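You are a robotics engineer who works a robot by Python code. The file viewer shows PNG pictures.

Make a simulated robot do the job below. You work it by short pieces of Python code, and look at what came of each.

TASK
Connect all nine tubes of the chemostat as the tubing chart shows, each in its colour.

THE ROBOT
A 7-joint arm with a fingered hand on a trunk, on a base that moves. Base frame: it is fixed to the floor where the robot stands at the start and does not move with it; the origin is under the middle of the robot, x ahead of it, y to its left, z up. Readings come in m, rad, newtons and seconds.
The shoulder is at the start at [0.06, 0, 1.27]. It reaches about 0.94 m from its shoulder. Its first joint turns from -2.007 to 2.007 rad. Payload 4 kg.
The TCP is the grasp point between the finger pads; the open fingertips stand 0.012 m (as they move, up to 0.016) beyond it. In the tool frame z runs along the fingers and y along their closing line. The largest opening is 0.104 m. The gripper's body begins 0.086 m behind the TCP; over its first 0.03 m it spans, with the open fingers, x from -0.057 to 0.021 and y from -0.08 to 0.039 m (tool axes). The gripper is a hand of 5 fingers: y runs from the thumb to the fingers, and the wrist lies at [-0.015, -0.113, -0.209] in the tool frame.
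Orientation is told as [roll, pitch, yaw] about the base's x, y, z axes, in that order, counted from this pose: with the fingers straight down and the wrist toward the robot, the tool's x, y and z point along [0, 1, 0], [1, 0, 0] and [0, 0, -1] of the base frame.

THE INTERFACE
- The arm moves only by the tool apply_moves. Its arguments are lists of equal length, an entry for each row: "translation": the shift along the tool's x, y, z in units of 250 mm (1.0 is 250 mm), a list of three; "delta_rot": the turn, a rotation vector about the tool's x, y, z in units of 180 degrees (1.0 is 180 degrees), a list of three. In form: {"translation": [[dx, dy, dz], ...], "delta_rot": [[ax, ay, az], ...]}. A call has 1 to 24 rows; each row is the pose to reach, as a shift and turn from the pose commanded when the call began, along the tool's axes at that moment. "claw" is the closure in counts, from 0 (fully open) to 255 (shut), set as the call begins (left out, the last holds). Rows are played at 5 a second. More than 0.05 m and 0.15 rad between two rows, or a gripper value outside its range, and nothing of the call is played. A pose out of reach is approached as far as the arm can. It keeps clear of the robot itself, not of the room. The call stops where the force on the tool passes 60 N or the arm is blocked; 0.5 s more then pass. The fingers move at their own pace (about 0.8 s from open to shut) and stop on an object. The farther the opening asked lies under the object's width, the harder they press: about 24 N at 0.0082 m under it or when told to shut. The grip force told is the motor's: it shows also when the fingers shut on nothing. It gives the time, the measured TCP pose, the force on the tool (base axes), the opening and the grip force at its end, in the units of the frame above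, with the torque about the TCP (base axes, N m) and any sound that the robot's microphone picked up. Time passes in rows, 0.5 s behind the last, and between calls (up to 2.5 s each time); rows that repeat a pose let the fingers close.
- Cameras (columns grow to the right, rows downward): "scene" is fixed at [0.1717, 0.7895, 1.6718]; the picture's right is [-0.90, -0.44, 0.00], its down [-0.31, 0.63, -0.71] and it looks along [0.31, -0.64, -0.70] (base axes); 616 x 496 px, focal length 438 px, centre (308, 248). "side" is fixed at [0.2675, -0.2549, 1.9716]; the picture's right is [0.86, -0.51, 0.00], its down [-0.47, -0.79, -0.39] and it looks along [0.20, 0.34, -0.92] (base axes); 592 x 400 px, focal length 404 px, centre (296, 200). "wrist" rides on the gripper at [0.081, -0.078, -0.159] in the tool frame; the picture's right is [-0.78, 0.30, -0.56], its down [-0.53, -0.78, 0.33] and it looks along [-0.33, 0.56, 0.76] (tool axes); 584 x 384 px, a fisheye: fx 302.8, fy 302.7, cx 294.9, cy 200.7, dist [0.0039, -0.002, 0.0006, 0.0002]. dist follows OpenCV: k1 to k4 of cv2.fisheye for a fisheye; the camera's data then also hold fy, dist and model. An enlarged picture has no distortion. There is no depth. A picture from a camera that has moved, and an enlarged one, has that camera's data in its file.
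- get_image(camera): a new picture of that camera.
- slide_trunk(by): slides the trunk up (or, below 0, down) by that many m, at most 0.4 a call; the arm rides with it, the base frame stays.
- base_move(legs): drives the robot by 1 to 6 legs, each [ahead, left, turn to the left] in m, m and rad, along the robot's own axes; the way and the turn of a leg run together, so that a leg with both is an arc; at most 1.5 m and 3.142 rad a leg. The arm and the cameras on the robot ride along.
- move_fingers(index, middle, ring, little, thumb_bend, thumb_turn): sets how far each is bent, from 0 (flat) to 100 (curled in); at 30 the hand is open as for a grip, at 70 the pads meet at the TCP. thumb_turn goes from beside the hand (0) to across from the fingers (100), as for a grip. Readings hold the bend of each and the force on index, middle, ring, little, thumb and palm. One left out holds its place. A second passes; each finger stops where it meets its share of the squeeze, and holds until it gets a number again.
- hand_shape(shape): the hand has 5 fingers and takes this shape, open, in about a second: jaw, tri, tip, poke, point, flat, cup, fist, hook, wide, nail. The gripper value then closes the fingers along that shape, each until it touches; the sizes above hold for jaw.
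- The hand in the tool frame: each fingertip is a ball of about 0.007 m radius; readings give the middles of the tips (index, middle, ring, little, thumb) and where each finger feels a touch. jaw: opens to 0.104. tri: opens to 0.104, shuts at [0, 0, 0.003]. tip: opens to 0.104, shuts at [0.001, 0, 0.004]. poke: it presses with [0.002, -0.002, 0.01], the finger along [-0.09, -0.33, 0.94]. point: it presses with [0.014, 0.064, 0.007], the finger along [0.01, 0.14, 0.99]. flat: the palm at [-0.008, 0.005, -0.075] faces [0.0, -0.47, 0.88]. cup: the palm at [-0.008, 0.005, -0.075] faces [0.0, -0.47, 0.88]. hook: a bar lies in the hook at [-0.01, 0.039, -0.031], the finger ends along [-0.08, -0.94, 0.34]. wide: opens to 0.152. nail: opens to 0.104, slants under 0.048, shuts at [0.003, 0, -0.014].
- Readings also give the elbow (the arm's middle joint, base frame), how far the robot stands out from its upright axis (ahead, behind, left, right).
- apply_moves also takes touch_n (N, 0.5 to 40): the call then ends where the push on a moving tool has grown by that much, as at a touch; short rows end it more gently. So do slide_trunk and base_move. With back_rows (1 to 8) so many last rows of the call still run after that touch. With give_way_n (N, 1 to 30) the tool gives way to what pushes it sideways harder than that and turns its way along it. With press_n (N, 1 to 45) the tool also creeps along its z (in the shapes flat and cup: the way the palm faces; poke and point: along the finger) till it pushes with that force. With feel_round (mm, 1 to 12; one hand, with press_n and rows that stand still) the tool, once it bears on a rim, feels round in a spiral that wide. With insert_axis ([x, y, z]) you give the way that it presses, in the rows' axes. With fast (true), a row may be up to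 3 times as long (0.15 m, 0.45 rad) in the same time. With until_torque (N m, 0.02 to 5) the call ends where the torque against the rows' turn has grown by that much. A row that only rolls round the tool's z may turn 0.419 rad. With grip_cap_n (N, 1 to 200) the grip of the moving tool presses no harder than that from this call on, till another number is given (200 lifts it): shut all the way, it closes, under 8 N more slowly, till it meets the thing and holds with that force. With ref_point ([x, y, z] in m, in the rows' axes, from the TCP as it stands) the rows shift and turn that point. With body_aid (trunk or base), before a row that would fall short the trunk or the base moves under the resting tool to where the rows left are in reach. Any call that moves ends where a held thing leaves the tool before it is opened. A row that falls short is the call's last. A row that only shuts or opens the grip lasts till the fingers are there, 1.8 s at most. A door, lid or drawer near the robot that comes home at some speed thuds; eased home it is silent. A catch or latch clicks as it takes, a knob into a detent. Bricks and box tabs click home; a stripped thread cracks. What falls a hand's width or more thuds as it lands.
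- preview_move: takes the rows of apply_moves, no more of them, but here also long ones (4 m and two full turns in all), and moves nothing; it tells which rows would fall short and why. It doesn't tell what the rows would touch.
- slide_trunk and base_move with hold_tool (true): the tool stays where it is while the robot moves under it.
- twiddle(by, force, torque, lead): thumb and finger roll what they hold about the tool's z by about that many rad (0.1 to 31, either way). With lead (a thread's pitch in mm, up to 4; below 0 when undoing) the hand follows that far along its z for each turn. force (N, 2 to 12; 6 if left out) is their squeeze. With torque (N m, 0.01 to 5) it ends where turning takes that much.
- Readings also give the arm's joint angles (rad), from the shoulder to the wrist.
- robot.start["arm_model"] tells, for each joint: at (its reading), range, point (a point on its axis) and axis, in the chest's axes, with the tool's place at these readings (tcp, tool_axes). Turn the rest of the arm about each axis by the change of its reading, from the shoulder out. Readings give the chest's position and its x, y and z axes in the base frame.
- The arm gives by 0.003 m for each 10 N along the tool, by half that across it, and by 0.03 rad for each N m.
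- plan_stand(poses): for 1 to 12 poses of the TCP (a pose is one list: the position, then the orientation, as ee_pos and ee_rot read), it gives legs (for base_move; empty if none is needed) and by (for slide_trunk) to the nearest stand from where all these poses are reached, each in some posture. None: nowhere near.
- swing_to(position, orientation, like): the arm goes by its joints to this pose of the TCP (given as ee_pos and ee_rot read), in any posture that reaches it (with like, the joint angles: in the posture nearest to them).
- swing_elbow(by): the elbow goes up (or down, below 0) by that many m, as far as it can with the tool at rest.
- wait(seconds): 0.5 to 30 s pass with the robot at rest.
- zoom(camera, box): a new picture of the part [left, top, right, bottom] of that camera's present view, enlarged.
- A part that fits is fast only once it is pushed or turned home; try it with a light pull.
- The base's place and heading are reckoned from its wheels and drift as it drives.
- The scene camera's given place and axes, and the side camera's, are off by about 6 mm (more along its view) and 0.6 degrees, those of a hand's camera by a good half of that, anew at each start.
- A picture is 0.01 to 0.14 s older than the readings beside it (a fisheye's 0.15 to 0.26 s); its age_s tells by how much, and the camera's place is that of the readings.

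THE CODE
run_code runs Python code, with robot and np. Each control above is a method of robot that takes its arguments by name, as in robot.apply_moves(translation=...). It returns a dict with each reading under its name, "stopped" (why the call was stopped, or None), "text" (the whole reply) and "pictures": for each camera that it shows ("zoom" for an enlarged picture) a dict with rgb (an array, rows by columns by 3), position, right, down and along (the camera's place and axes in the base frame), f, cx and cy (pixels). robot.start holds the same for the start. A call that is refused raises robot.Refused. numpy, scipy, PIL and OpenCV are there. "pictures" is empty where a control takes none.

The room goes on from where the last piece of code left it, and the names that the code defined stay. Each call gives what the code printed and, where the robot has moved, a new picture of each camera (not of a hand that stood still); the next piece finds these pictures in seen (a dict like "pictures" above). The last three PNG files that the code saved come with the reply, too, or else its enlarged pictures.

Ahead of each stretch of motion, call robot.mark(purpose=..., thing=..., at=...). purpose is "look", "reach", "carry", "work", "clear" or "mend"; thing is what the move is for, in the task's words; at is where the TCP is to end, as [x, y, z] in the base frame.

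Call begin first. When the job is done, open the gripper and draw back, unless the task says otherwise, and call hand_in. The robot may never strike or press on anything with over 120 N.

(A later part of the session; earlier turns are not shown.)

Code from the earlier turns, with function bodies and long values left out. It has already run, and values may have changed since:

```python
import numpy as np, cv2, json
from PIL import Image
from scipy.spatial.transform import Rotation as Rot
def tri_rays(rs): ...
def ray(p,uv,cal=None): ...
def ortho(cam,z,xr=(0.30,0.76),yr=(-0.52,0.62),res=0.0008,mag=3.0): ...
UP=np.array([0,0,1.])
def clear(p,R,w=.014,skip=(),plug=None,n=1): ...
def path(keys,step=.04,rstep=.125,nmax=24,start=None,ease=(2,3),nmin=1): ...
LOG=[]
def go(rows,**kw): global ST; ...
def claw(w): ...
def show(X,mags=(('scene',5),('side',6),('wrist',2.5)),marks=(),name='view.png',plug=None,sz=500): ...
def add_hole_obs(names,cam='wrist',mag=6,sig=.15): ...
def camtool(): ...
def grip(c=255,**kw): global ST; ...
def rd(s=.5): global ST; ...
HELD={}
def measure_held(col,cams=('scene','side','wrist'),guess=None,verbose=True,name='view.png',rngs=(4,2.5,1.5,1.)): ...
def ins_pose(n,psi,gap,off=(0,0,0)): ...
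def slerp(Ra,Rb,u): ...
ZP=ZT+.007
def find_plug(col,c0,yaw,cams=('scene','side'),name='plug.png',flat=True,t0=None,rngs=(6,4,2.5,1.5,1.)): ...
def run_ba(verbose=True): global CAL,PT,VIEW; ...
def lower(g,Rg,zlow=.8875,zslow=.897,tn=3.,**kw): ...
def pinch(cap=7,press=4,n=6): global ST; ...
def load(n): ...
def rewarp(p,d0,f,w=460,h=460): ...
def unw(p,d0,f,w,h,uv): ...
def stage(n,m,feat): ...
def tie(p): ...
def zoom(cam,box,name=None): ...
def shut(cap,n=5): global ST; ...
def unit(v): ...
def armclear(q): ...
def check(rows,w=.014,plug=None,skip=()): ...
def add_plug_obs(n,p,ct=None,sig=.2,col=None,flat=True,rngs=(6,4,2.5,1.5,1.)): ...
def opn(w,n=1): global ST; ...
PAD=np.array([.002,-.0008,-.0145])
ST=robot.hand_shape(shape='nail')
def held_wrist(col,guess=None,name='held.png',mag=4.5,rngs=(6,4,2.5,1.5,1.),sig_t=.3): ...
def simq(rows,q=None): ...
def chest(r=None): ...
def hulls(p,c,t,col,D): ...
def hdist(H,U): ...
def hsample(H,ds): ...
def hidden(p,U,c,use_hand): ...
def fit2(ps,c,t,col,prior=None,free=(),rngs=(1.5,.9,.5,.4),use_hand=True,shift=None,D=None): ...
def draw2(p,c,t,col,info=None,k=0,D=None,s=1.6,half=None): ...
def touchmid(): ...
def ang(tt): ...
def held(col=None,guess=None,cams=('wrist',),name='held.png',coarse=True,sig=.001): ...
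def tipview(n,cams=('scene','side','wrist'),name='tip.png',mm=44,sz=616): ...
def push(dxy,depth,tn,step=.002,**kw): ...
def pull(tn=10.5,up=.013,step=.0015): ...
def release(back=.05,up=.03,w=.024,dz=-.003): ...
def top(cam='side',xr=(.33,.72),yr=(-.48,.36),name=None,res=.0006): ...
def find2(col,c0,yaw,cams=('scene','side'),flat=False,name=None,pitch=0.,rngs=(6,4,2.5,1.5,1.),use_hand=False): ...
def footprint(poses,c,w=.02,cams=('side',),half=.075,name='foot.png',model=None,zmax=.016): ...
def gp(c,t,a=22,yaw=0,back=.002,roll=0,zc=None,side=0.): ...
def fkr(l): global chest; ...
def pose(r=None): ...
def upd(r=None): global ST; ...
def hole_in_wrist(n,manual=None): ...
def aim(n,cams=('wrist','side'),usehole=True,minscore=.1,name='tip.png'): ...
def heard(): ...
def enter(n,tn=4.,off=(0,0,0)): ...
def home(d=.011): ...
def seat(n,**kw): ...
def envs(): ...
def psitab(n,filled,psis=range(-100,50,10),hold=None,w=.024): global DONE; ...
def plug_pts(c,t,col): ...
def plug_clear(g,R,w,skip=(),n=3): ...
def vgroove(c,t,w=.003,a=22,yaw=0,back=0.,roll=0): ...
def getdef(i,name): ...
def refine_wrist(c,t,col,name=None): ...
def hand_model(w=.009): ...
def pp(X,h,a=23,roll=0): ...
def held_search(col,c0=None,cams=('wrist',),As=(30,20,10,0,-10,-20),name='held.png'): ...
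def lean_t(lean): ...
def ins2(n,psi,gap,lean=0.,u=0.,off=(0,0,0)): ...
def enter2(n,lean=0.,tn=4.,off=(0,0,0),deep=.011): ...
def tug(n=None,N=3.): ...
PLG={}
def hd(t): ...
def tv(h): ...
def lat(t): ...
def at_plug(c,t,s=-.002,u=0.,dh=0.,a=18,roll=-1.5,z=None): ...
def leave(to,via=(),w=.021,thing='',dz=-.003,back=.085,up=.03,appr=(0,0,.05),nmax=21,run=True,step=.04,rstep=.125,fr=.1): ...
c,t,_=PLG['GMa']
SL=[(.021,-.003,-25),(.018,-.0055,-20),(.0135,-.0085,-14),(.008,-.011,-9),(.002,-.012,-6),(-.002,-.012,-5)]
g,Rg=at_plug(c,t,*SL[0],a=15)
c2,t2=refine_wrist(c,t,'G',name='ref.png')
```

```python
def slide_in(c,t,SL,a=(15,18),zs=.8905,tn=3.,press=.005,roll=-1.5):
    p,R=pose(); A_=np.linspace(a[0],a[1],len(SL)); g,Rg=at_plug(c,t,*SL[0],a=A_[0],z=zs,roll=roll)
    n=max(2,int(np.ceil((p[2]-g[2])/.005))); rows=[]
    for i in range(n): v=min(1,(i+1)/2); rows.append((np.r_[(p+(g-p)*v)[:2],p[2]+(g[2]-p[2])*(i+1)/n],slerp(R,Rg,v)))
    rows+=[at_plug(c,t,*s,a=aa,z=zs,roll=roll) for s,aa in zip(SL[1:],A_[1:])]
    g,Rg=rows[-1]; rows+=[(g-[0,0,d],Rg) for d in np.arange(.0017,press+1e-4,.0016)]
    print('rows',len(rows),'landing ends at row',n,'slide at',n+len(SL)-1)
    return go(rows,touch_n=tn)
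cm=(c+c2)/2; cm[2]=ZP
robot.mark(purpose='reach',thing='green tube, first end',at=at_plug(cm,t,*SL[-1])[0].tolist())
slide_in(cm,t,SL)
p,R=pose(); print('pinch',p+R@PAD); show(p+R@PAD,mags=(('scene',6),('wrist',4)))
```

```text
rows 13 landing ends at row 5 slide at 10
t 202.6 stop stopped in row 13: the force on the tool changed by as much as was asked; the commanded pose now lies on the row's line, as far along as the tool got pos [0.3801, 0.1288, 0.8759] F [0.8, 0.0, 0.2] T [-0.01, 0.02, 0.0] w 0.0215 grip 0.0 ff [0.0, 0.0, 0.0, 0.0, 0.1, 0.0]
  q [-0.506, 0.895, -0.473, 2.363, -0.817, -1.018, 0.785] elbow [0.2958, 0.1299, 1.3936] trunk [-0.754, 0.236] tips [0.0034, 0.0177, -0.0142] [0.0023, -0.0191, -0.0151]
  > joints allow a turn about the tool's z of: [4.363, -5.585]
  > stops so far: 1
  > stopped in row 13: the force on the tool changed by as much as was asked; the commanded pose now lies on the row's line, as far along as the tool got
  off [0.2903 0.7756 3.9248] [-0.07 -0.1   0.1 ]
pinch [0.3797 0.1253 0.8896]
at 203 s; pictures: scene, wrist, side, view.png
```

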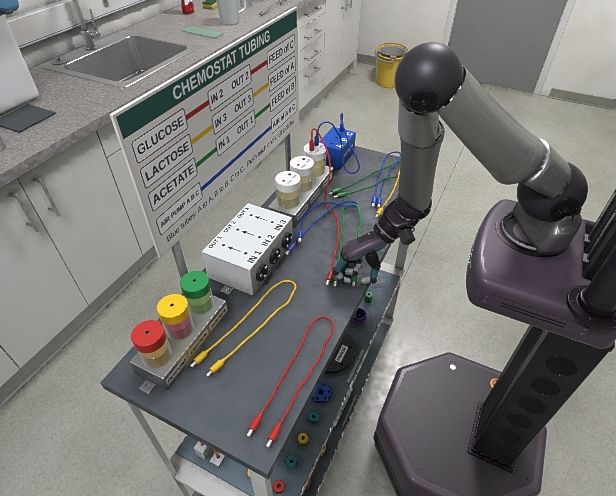

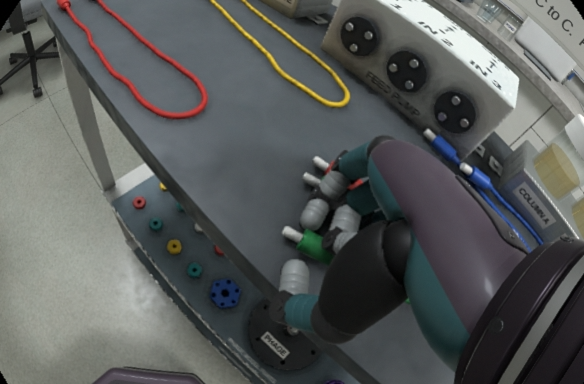

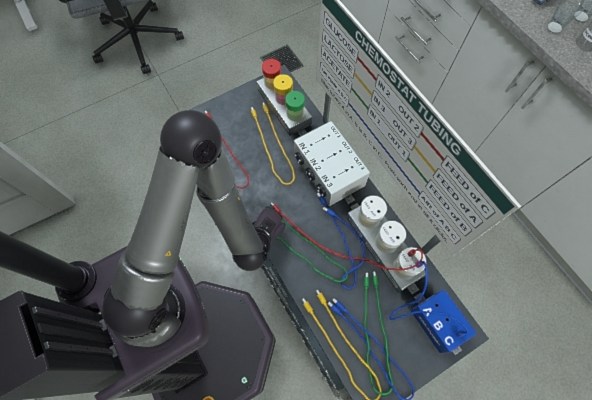

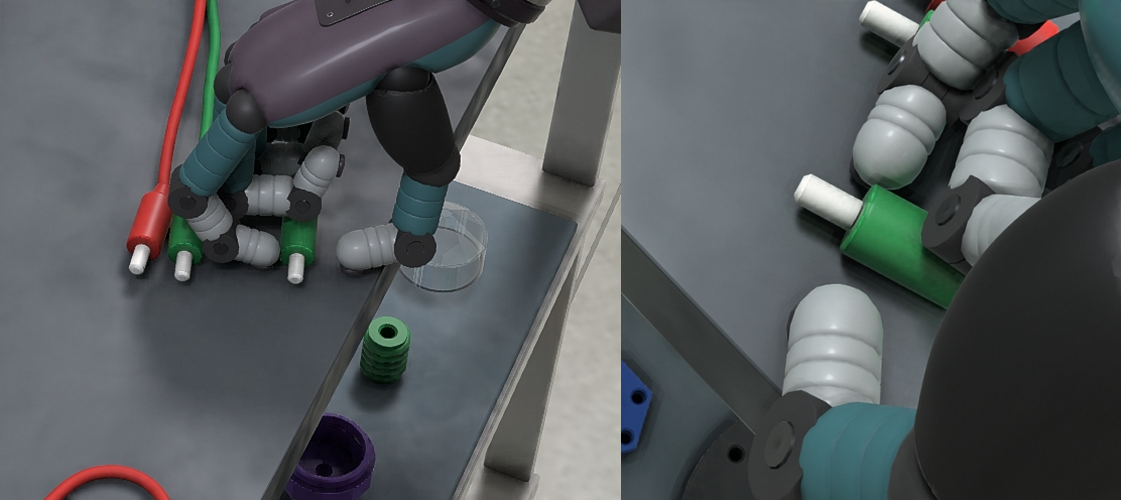

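```python
def relplug(col,c0,h,cams=('scene','wrist'),name=None):
    c,t=find2(col,c0,h,cams=cams,flat=True,name=name); c2,t2=refine_wrist(c,t,col); c=(c+2*c2)/3; t=unit(t+t2)
    p,R=pose(); d=p+R@PAD-c; print('pinch vs plug: along %.1f lat %.1f up %.1f  dh %.1f'%(d@t*1000,d@lat(t)*1000,d[2]*1000,hd(R[:,0])-hd(t))); return c,t
c,t=relplug('G',(.3855,.119),-12,name='ref.png')
```

```text
plug [0.3874 0.1186 0.889 ] yaw -18.9 pitch 0.8 inl 95 101
wrist says [-1.1 -1.1 -0. ] heading -19.3 inl 59 61
pinch vs plug: along 9.3 lat -4.1 up 0.6  dh -5.8
at 203 s; pictures: ref.png
```

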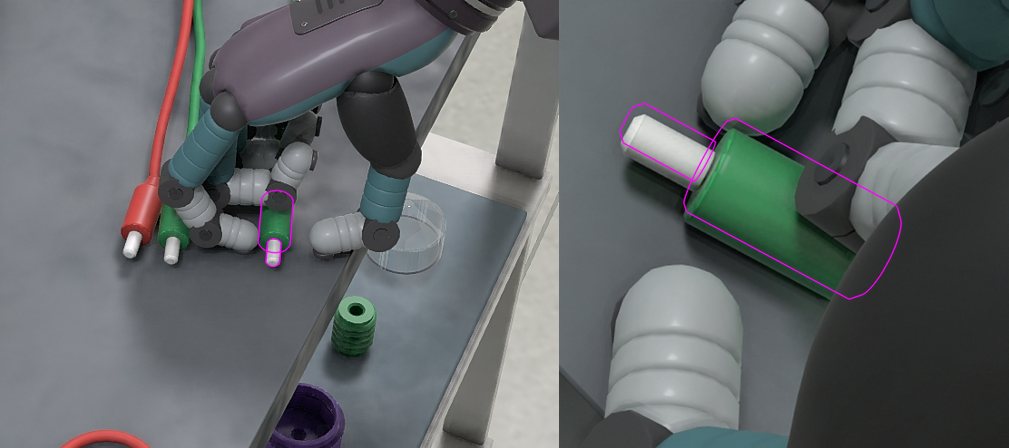

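```python
c[2]=ZP
rows=[at_plug(c,t,s,u,dh,a=18,z=.8903) for s,u,dh in[(.009,-.0018,-4),(.005,-.0015,-2),(.001,-.0015,0),(-.0025,-.0015,0)]]
g,Rg=rows[-1]; rows+=[(g-[0,0,d],Rg) for d in(.0017,.0033,.005)]
robot.mark(purpose='reach',thing='green tube, first end',at=g.tolist())
go(rows,touch_n=4)
c,t=relplug('G',c[:2],hd(t)); show(c,mags=(('scene',6),('wrist',4)))
```

```text
t 204.4 stop stopped in row 7: the force on the tool changed by as much as was asked; the commanded pose now lies on the row's line, as far along as the tool got pos [0.3862, 0.1168, 0.8743] F [0.5, -0.1, 0.6] T [0.02, -0.03, -0.01] w 0.0215 grip 0.1 ff [0.1, 0.0, 0.1, 0.1, 0.0, 0.0]
  q [-0.492, 0.895, -0.471, 2.372, -0.757, -1.005, 0.803] elbow [0.3011, 0.1298, 1.3934] trunk [-0.754, 0.236] tips [0.0034, 0.0177, -0.0142] [0.0022, -0.0179, -0.0143]
  > joints allow a turn about the tool's z of: [4.363, -5.585]
  > stops so far: 1
  > stopped in row 7: the force on the tool changed by as much as was asked; the commanded pose now lies on the row's line, as far along as the tool got
  off [-0.306  -0.8474  3.0484] [-0.22  0.15  0.3 ]
plug [0.3875 0.1174 0.8879] yaw -18.8 pitch 0.2 inl 144 145
wrist says [-0.7  0.1  0. ] heading -18.3 inl 76 81
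pinch vs plug: along -2.9 lat -1.8 up 0.5  dh -1.3
at 205 s; pictures: scene, wrist, side, view.png
```

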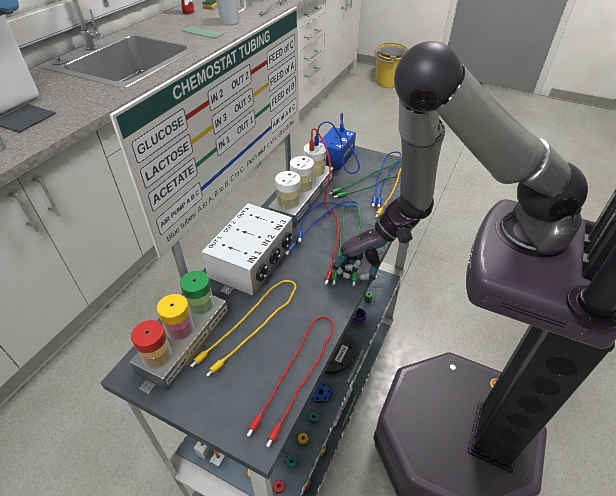

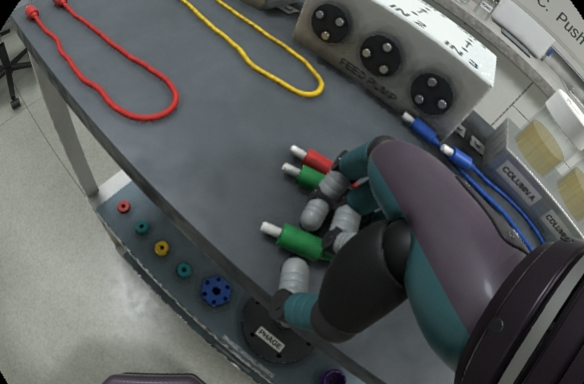

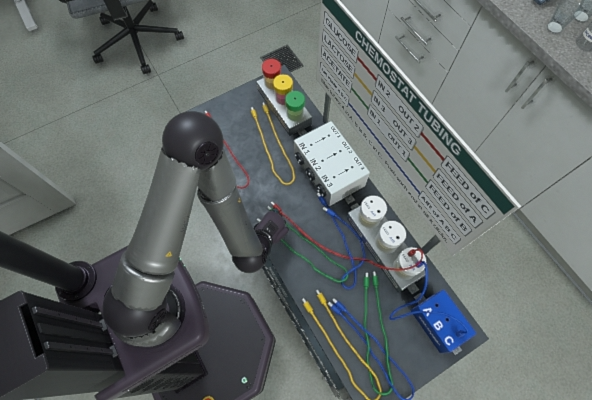

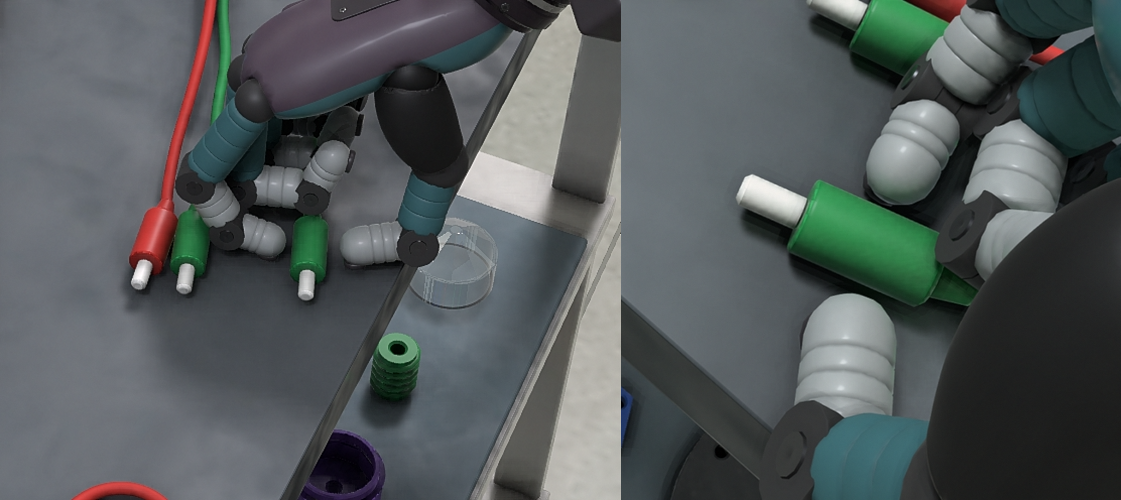

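```python
def take(col,c,t,what,press=.0013,cap=14,lift=.03,dxy=(0,0)):
    p,R=pose(); robot.mark(purpose='reach',thing=what,at=p.tolist())
    go([(p-[0,0,press],R)]*5,claw=255,grip_cap_n=cap)
    p,R=pose(); HELD.update(c=R.T@(c-p),t=R.T@t,col=col)
    if ST['width']>.0045:
        rows=[(p+np.r_[np.array(dxy)*u,lift*u],R) for u in(.08,.2,.42,.68,.9,1,1)]
        robot.mark(purpose='carry',thing=what,at=rows[-1][0].tolist())
        go(rows)
        if ST['width']>.004: held(col)
take('G',c,t,'green tube, first end, to the acetate bottle')
```

```text
t 206.1 stop None pos [0.3851, 0.1168, 0.8733] F [0.1, 0.1, 2.1] T [-0.01, 0.02, -0.01] w 0.0083 grip 6.3 ff [5.2, 0.0, 0.1, 0.0, 5.4, 0.0]
  q [-0.492, 0.899, -0.469, 2.372, -0.752, -1.007, 0.799] elbow [0.302, 0.1277, 1.3898] trunk [-0.754, 0.236] tips [0.0035, 0.0106, -0.0137] [0.0035, -0.0132, -0.016]
  > mean force: [0.03, -0.07, 1.61]
  > touch: [[0.0041, 0.0062, -0.0145], -, -, -, [0.003, -0.0088, -0.0154]]
  > joints allow a turn about the tool's z of: [4.363, -5.585]
  > stops so far: 1
  off [-0.5173  0.1258  0.7485] [-0.01 -0.04 -0.02]
t 207.8 stop None pos [0.3851, 0.1179, 0.9034] F [-0.5, 0.1, -0.3] T [0.03, 0.03, 0.01] w 0.0082 grip 6.2 ff [5.0, 0.1, 0.1, 0.1, 4.8, 0.1]
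  q [-0.501, 0.77, -0.494, 2.403, -0.833, -0.93, 0.852] elbow [0.2754, 0.1183, 1.4257] trunk [-0.754, 0.236] tips [0.0039, 0.0106, -0.0129] [0.0035, -0.0132, -0.016]
  > touch: [[0.0022, 0.0053, -0.0139], -, -, -, [0.0027, -0.0076, -0.0159]]
  > joints allow a turn about the tool's z of: [4.363, -5.585]
  > stops so far: 1
  off [0.0237 1.0616 0.221 ] [ 0.02 -0.01 -0.01]
held [  4.6  -0.8 -12.6] a,side (np.float64(15.9), np.float64(-3.2)) pinch at -2.1 miss [ 0.5 -0.5 -1.8] inl 64 72 shift [[-0.0, 0.0]] | world tip [0.3756 0.1414 0.9176] tilt [-22.   52.9]
at 208 s; pictures: scene, wrist, side, held.png
```

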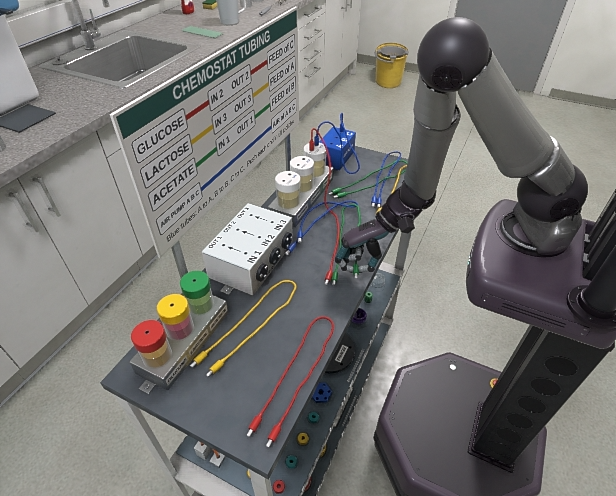

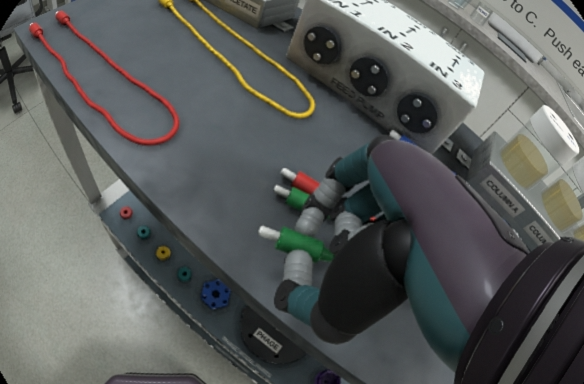

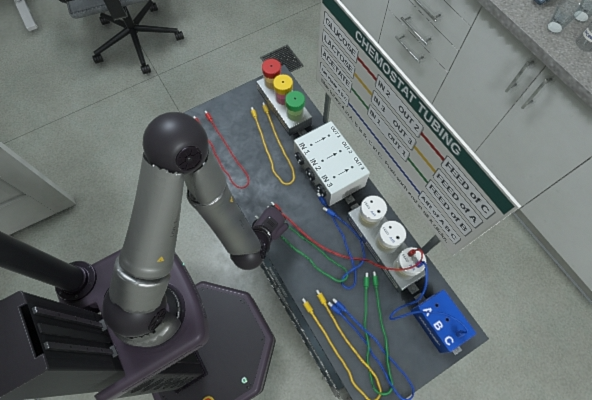

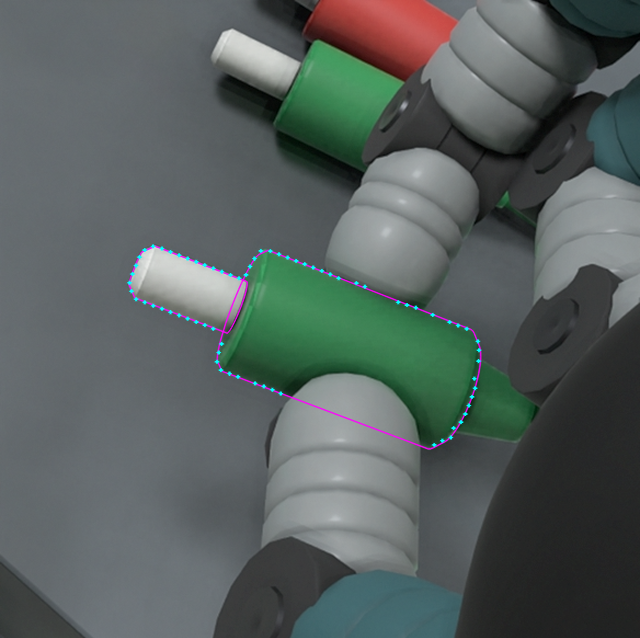

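```python
print([(r['time'],r['width'],r['grasp_force'],r['finger forces'][0]) for r in LOG if r.get('shape')=='nail' and r['width']<.01])
shut(20,n=3)
```

```text
[(88.8, 0.0084, 4.4, 4.9), (90.0, 0.0084, 4.3, 4.9), (95.9, 0.0076, 5.2, 5.7), (108.0, 0.0076, 5.3, 5.7), (124.5, 0.0075, 5.2, 5.6), (132.5, 0.0069, 12.2, 11.3), (134.7, 0.0068, 11.8, 12.2), (136.9, 0.0061, 11.9, 12.2), (148.1, 0.0072, 12.0, 10.2), (149.7, 0.0068, 12.2, 11.3), (154.9, 0.0068, 11.9, 11.3), (155.6, 0.0068, 11.7, 11.1), (158.0, 0.0067, 12.3, 11.2), (159.6, 0.0067, 11.9, 12.1), (160.8, 0.0067, 11.7, 11.7), (162.1, 0.006, 11.7, 11.3), (168.9, 0.0019, 7.9, 0.0), (170.1, 0.0031, 1.2, 2.5), (171.9, 0.0038, 0.1, 0.0), (178.8, 0.0071, 9.0, 9.8), (180.7, 0.0068, 5.7, 4.9), (181.6, 0.0069, 6.1, 5.8), (186.6, 0.0055, 6.5, 6.2), (188.6, 0.0055, 6.3, 6.3), (190.6, 0.0062, 9.8, 9.2), (192.7, 0.0061, 14.1, 14.1), (194.2, 0.0061, 13.2, 8.9), (206.1, 0.0083, 6.3, 5.2), (207.8, 0.0082, 6.2, 5.0)]
t 208.5 stop None pos [0.385, 0.118, 0.9035] F [0.3, -0.9, -0.4] T [-0.03, 0.02, 0.02] w 0.0077 grip 8.9 ff [7.5, 0.0, 0.0, 0.0, 7.4, 0.0]
  q [-0.501, 0.77, -0.494, 2.405, -0.834, -0.93, 0.85] elbow [0.2754, 0.1183, 1.4257] trunk [-0.754, 0.236] tips [0.0033, 0.0103, -0.014] [0.0035, -0.0132, -0.016]
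  > mean force: [0.12, -0.27, -0.23]
  > touch: [[0.0015, 0.0062, -0.0136], -, -, -, [0.003, -0.0066, -0.0144]]
  > joints allow a turn about the tool's z of: [4.363, -5.585]
  > stops so far: 1
at 209 s; pictures: scene, wrist, side
```

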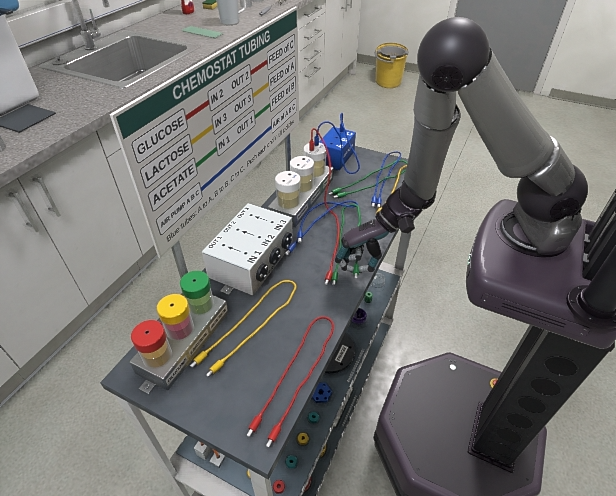

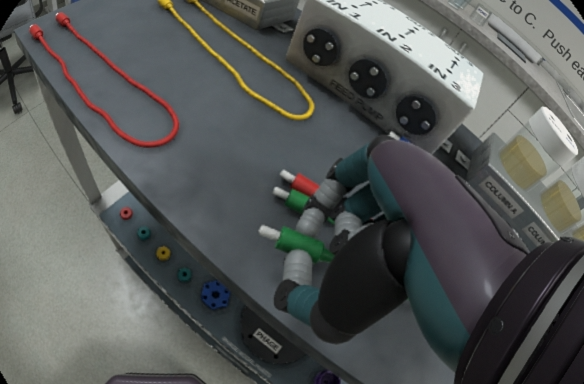

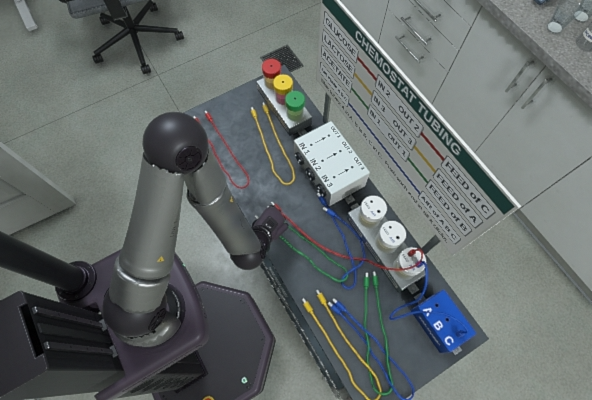

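```python
p,R=pose()
def turn(R,axis,deg): return Rot.from_rotvec(unit(np.array(axis,float))*np.radians(deg)).as_matrix()@R
R1=turn(R,R[:,1],0); t=R@HELD['t']; Rup=turn(R,np.cross(t,UP),25)
keys=[(np.array([.39,.09,1.03]),slerp(R,Rup,.3)),(np.array([.43,-.07,1.16]),slerp(R,Rup,.8)),(np.array([.44,-.10,1.31]),Rup)]
rows=path(keys,step=.03,rstep=.1,ease=(2,2))
if check(rows,w=.008):
    robot.mark(purpose='work',thing='draw the green tube out from under the blue one',at=rows[-1][0].tolist())
    go(rows)
    show(np.array([.5,-.05,.93]),mags=(('scene',3),('side',2.4)),sz=600)
```

```text
rows 18 steps [0.03  0.032] least 0 (0.0395, 'table', 'itip') end (0.2119, 'board', 'palm') forearm (0.168, 'table') qend [ 0.08  0.32 -0.82  1.5  -2.04 -1.8   2.19] ik 0.0001
   ['every row is in reach']
t 213.0 stop None pos [0.4401, -0.104, 1.3073] F [0.1, -0.2, 0.2] T [-0.01, 0.02, 0.02] w 0.0075 grip 8.9 ff [7.6, 0.0, 0.1, 0.0, 7.6, 0.0]
  q [0.07, 0.333, -0.852, 1.508, -2.025, -1.815, 2.183] elbow [0.171, -0.0046, 1.5046] trunk [-0.754, 0.236] tips [0.0033, 0.0103, -0.014] [0.0035, -0.0132, -0.016]
  > touch: [[0.0029, 0.0061, -0.014], -, -, -, [0.0032, -0.0071, -0.0148]]
  > joints allow a turn about the tool's z of: [1.047, -1.571]
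  > stops so far: 1
  off [-0.7013 -4.2697 -3.1305] [ 0.24  0.05 -0.38]
at 213 s; pictures: scene, wrist, side, view.png
```

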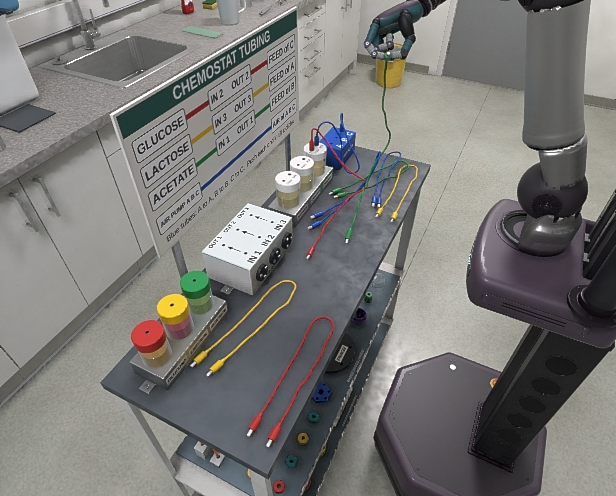

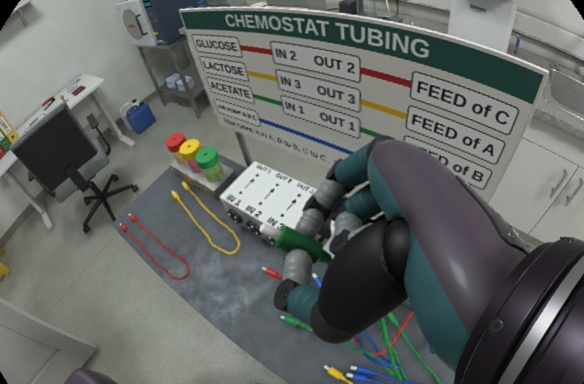

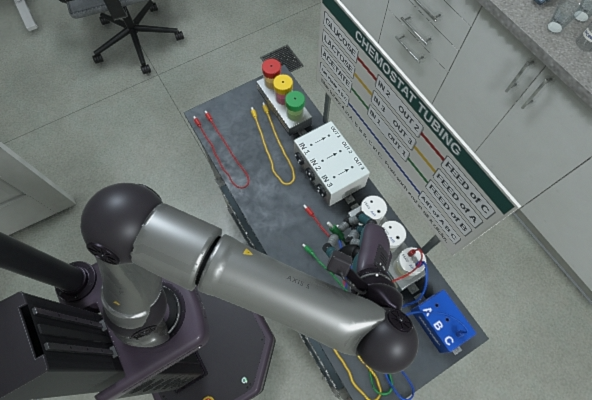

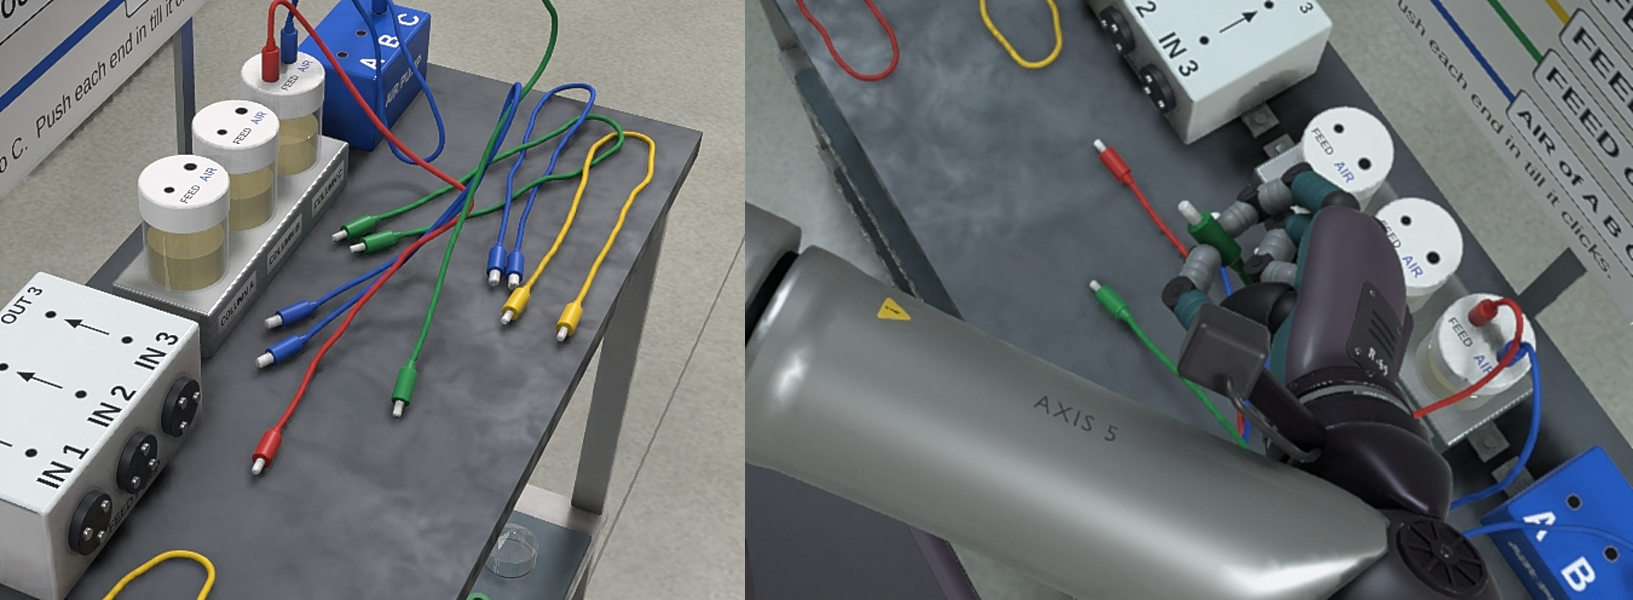

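```python
a=zoom('scene',[330,30,440,250]); b=zoom('scene',[345,125,415,195])
print(a['rgb'].shape,b['rgb'].shape)
A_=cv2.resize(a['rgb'],None,fx=800/a['rgb'].shape[0],fy=800/a['rgb'].shape[0],interpolation=cv2.INTER_CUBIC)[:798]; B_=cv2.resize(b['rgb'],None,fx=800/b['rgb'].shape[0],fy=800/b['rgb'].shape[0],interpolation=cv2.INTER_CUBIC)[:798]
Image.fromarray(np.hstack([A_,B_])).save('hook.png'); held('G',name=None)
```

```text
(496, 616, 3) (496, 616, 3)
held [  5.2  -1.4 -13.2] a,side (np.float64(7.0), np.float64(-1.9)) pinch at -2.6 miss [ 0.1  0.5 -1. ] inl 64 70 shift [[-0.0, 0.0]] | world tip [ 0.4325 -0.0908  1.3352] tilt [-16.7  43.2]
at 214 s; pictures: hook.png
```

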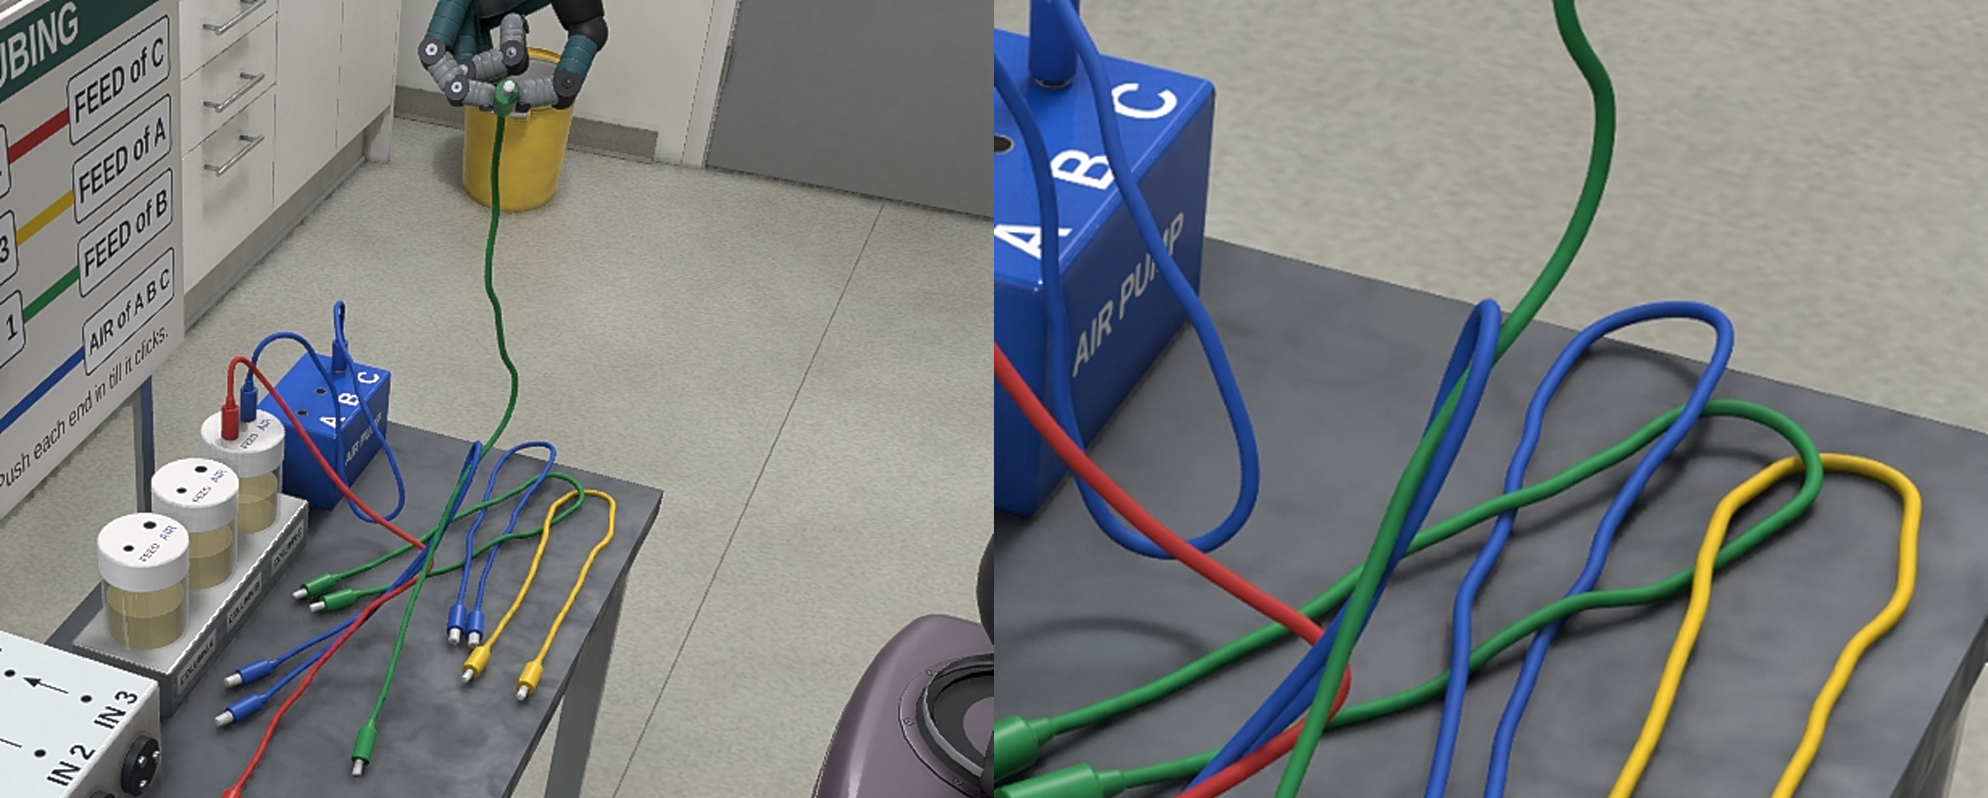

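```python
p,R=pose()
keys=[(np.array([.46,-.05,1.36]),R),(np.array([.48,-.01,1.425]),R)]
rows=path(keys,step=.02,rstep=.1,ease=(2,2))
if check(rows,w=.008):
    robot.mark(purpose='work',thing='draw the green tube out from under the blue one',at=rows[-1][0].tolist())
    go(rows)
    show(np.array([.5,-.07,1.0]),mags=(('scene',3),('side',2.4)),sz=600)
```

```text
rows 10 steps [0.02 0.  ] least 6 (0.1933, 'board', 'lMCP') end (0.1964, 'board', 'lMCP') forearm (0.282, 'board') qend [-0.08  0.23 -0.73  1.25 -2.03 -1.75  2.63] ik 0.0001
   ['every row is in reach']
t 216.3 stop None pos [0.4783, -0.0079, 1.426] F [-0.2, 0.0, 0.2] T [0.03, 0.04, -0.01] w 0.0075 grip 8.5 ff [7.6, 0.0, 0.0, 0.0, 7.6, 0.1]
  q [-0.131, 0.225, -0.791, 1.255, -2.019, -1.754, 2.628] elbow [0.1362, 0.0084, 1.5177] trunk [-0.754, 0.236] tips [0.0033, 0.0103, -0.014] [0.0035, -0.0132, -0.016]
  > touch: [[0.0036, 0.0059, -0.0143], -, -, -, [0.0035, -0.0066, -0.0153]]
  > joints allow a turn about the tool's z of: [0.349, -1.571]
  > stops so far: 1
  off [-2.1991  1.2428  0.6072] [-0.01 -0.   -0.07]
at 217 s; pictures: scene, wrist, side, view.png
```

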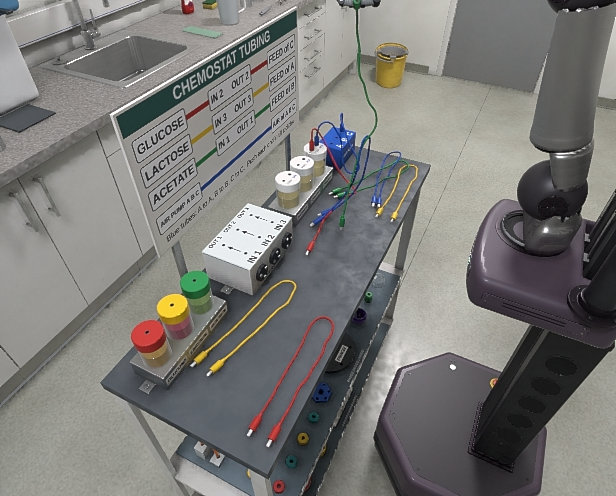

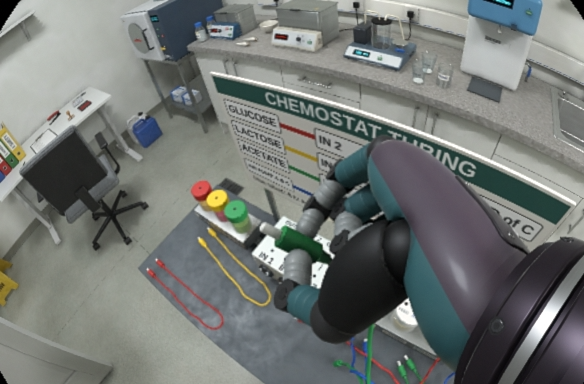

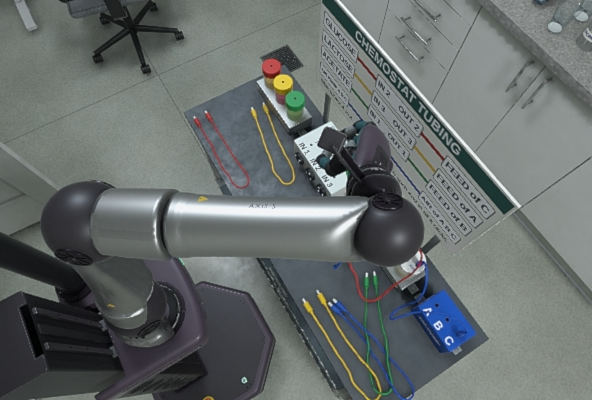

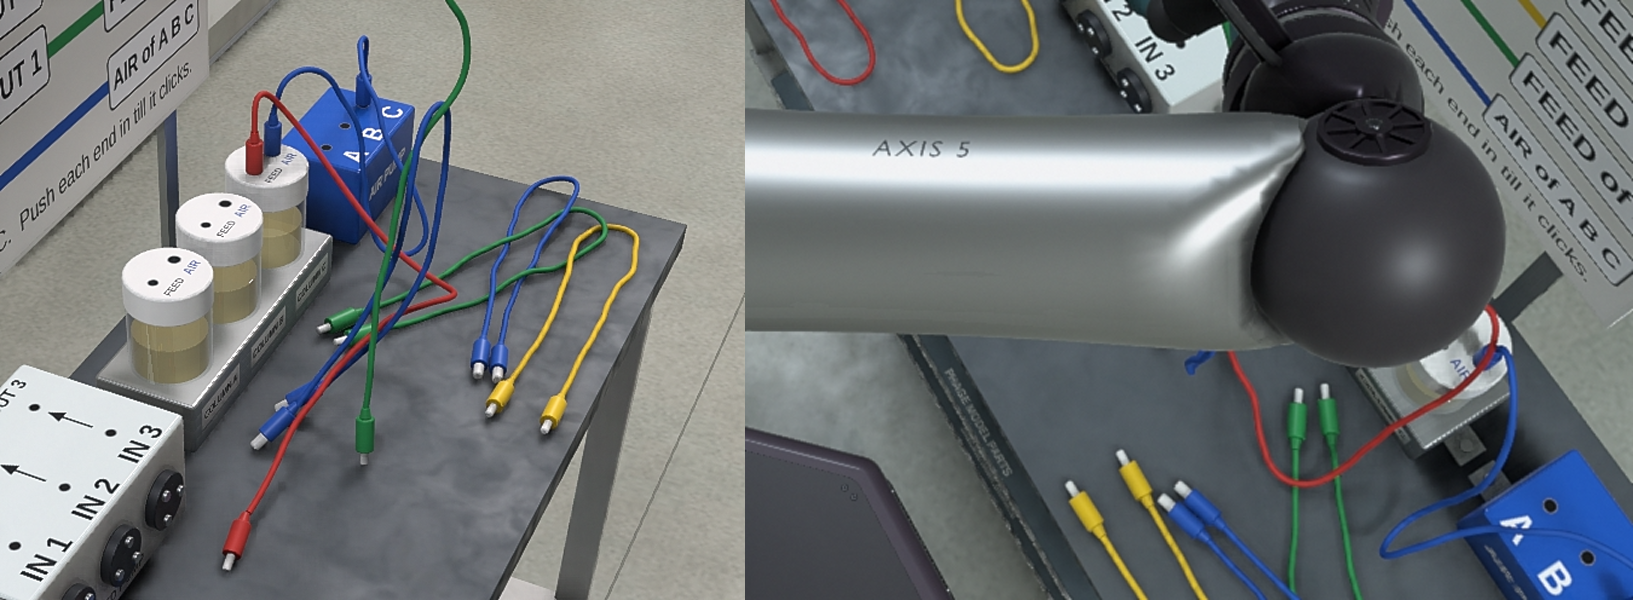

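```python
p,R=pose()
R2=turn(R,UP,18)
rows=path([(np.array([.49,.05,1.46]),slerp(R,R2,.6)),(np.array([.495,.085,1.50]),R2)],step=.025,rstep=.1,ease=(1,1))
if check(rows,w=.008):
    robot.mark(purpose='work',thing='draw the green tube out from under the blue one',at=rows[-1][0].tolist())
    go(rows)
    show(np.array([.5,-.0,1.05]),mags=(('scene',2.3),('side',2.),('wrist',2)),sz=500)
```

```text
rows 6 steps [0.024 0.065] least 1 (0.1964, 'board', 'lMCP') end (0.2101, 'board', 'lPIP') forearm (0.29, 'board') qend [ 0.09  0.39 -0.29  0.77 -2.   -1.9   2.87] ik 0.0002
   ['every row is in reach']
t 219.1 stop None pos [0.4934, 0.0868, 1.5006] F [-0.1, -0.1, -0.7] T [-0.01, 0.04, -0.04] w 0.0076 grip 8.3 ff [8.4, 0.0, 0.1, 0.0, 8.4, 0.0]
  q [-0.106, 0.415, -0.656, 0.78, -1.822, -1.972, 2.834] elbow [0.2011, 0.0139, 1.4953] trunk [-0.754, 0.236] tips [0.0033, 0.0103, -0.014] [0.0035, -0.0132, -0.016]
  > touch: [[0.003, 0.0058, -0.0142], -, -, -, [0.0027, -0.007, -0.0152]]
  > joints allow a turn about the tool's z of: [0.175, -1.047]
  > stops so far: 1
  off [-1.5155  1.2274  0.0747] [-0.18  0.03 -0.06]
at 220 s; pictures: scene, wrist, side, view.png
```

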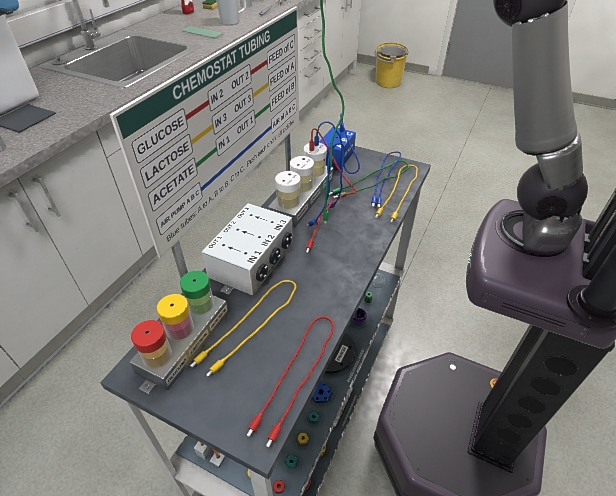

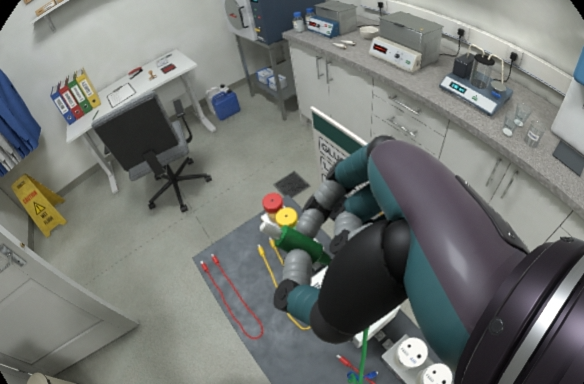

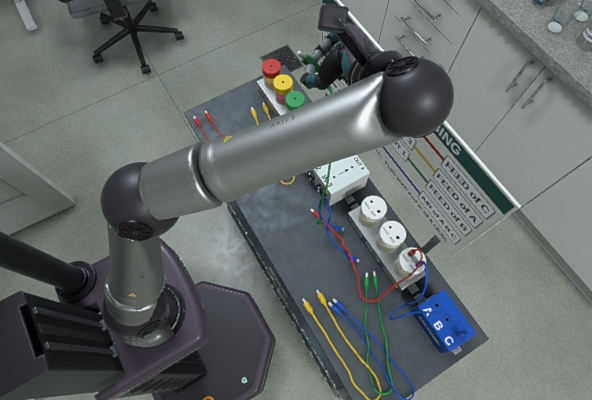

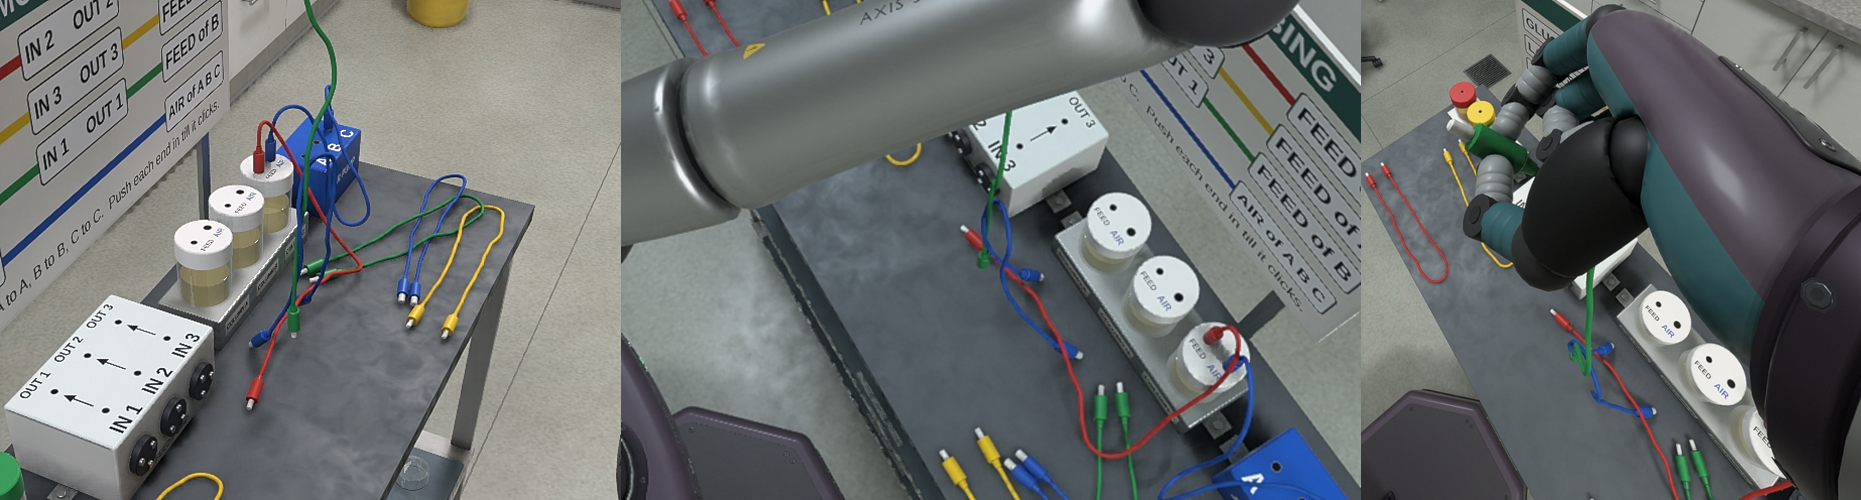

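```python
ps=show(np.array([.51,-.0,.98]),mags=(('scene',4),('side',4.2)),sz=640)
```

```text
at 222 s; pictures: view.png
```

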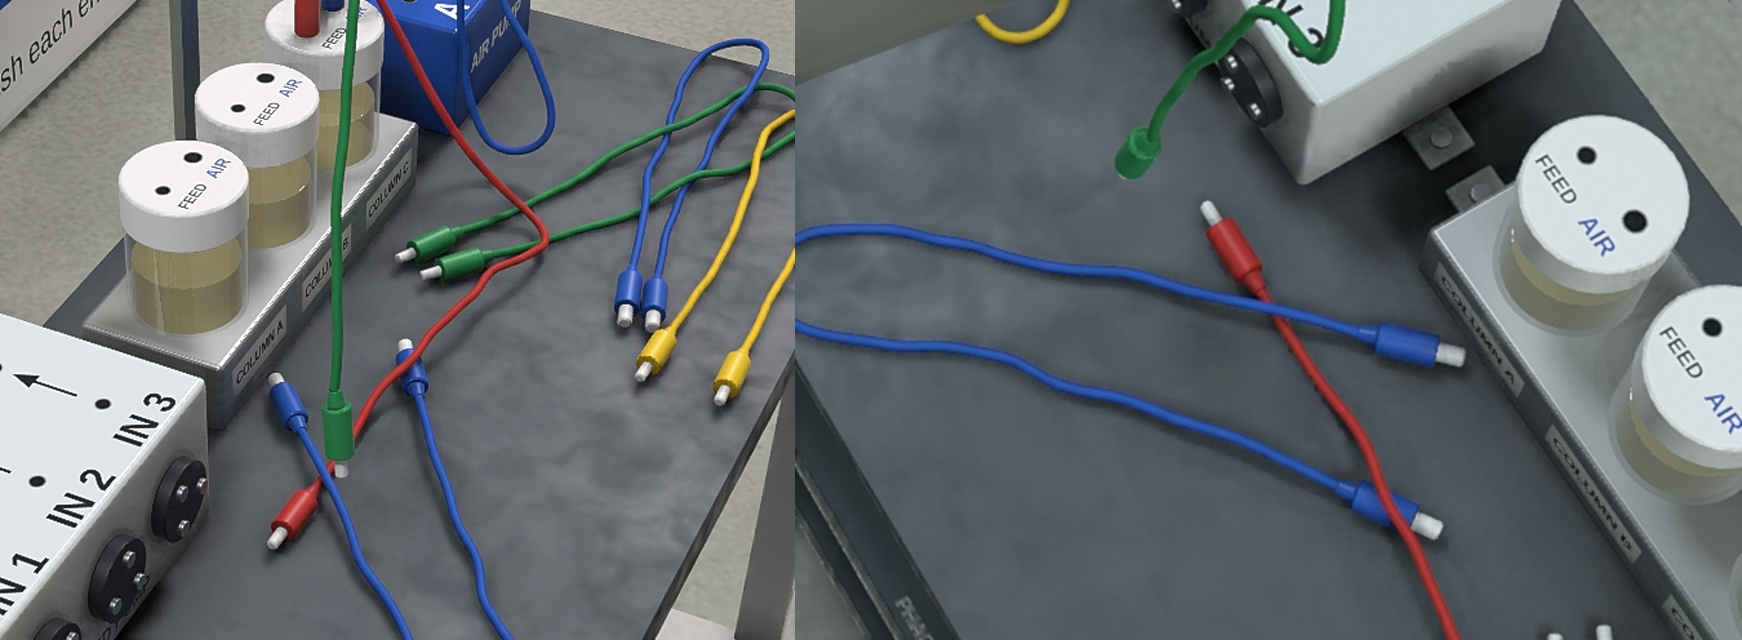

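```python
upd()
X,e=tri_rays([ray(ps[0],np.array([341,472])*ps[0]['rgb'].shape[0]/640),ray(ps[1],np.array([1124-795,177])*ps[1]['rgb'].shape[0]/640)]); print('hanging tip',X,e,'hand',pose()[0])
Image.fromarray(ortho('scene',ZP-.003,xr=(.33,.68),yr=(-.2,.6),res=.0006,mag=4)).save('top_scene.png'); held('G',name=None)
for psi in(-70,-60,-45,-30,-15): print(psi,clear(*ins_pose('ACE',psi,-.011),.021,n=3))
```

```text
hanging tip [0.4982 0.0877 0.9568] [np.float64(8.363507776706032e-05), np.float64(8.363507776698051e-05)] hand [0.4942 0.0859 1.4998]
held [  5.4  -1.5 -13.3] a,side (np.float64(4.4), np.float64(-1.2)) pinch at -2.5 miss [ 0.1  1.1 -0.9] inl 60 69 shift [[-0.0, 0.0]] | world tip [0.484  0.0963 1.5288] tilt [-27.7  35.3]
-70 [(0.0034, 'LAC', 'palm'), (0.0074, 'ACE', 'ttip'), (0.0224, 'GLU', 'palm')]
-60 [(0.0034, 'LAC', 'palm'), (0.0074, 'ACE', 'ttip'), (0.0275, 'GLU', 'palm')]
-45 [(0.0058, 'LAC', 'palm'), (0.0074, 'ACE', 'ttip'), (0.0395, 'GLU', 'iMCP')]
-30 [(0.0073, 'LAC', 'iPIP'), (0.0074, 'ACE', 'ttip'), (0.0436, 'table', 'cam')]
-15 [(0.0074, 'ACE', 'ttip'), (0.0082, 'LAC', 'iPIP'), (0.0436, 'table', 'cam')]
at 226 s; pictures: top_scene.png
```

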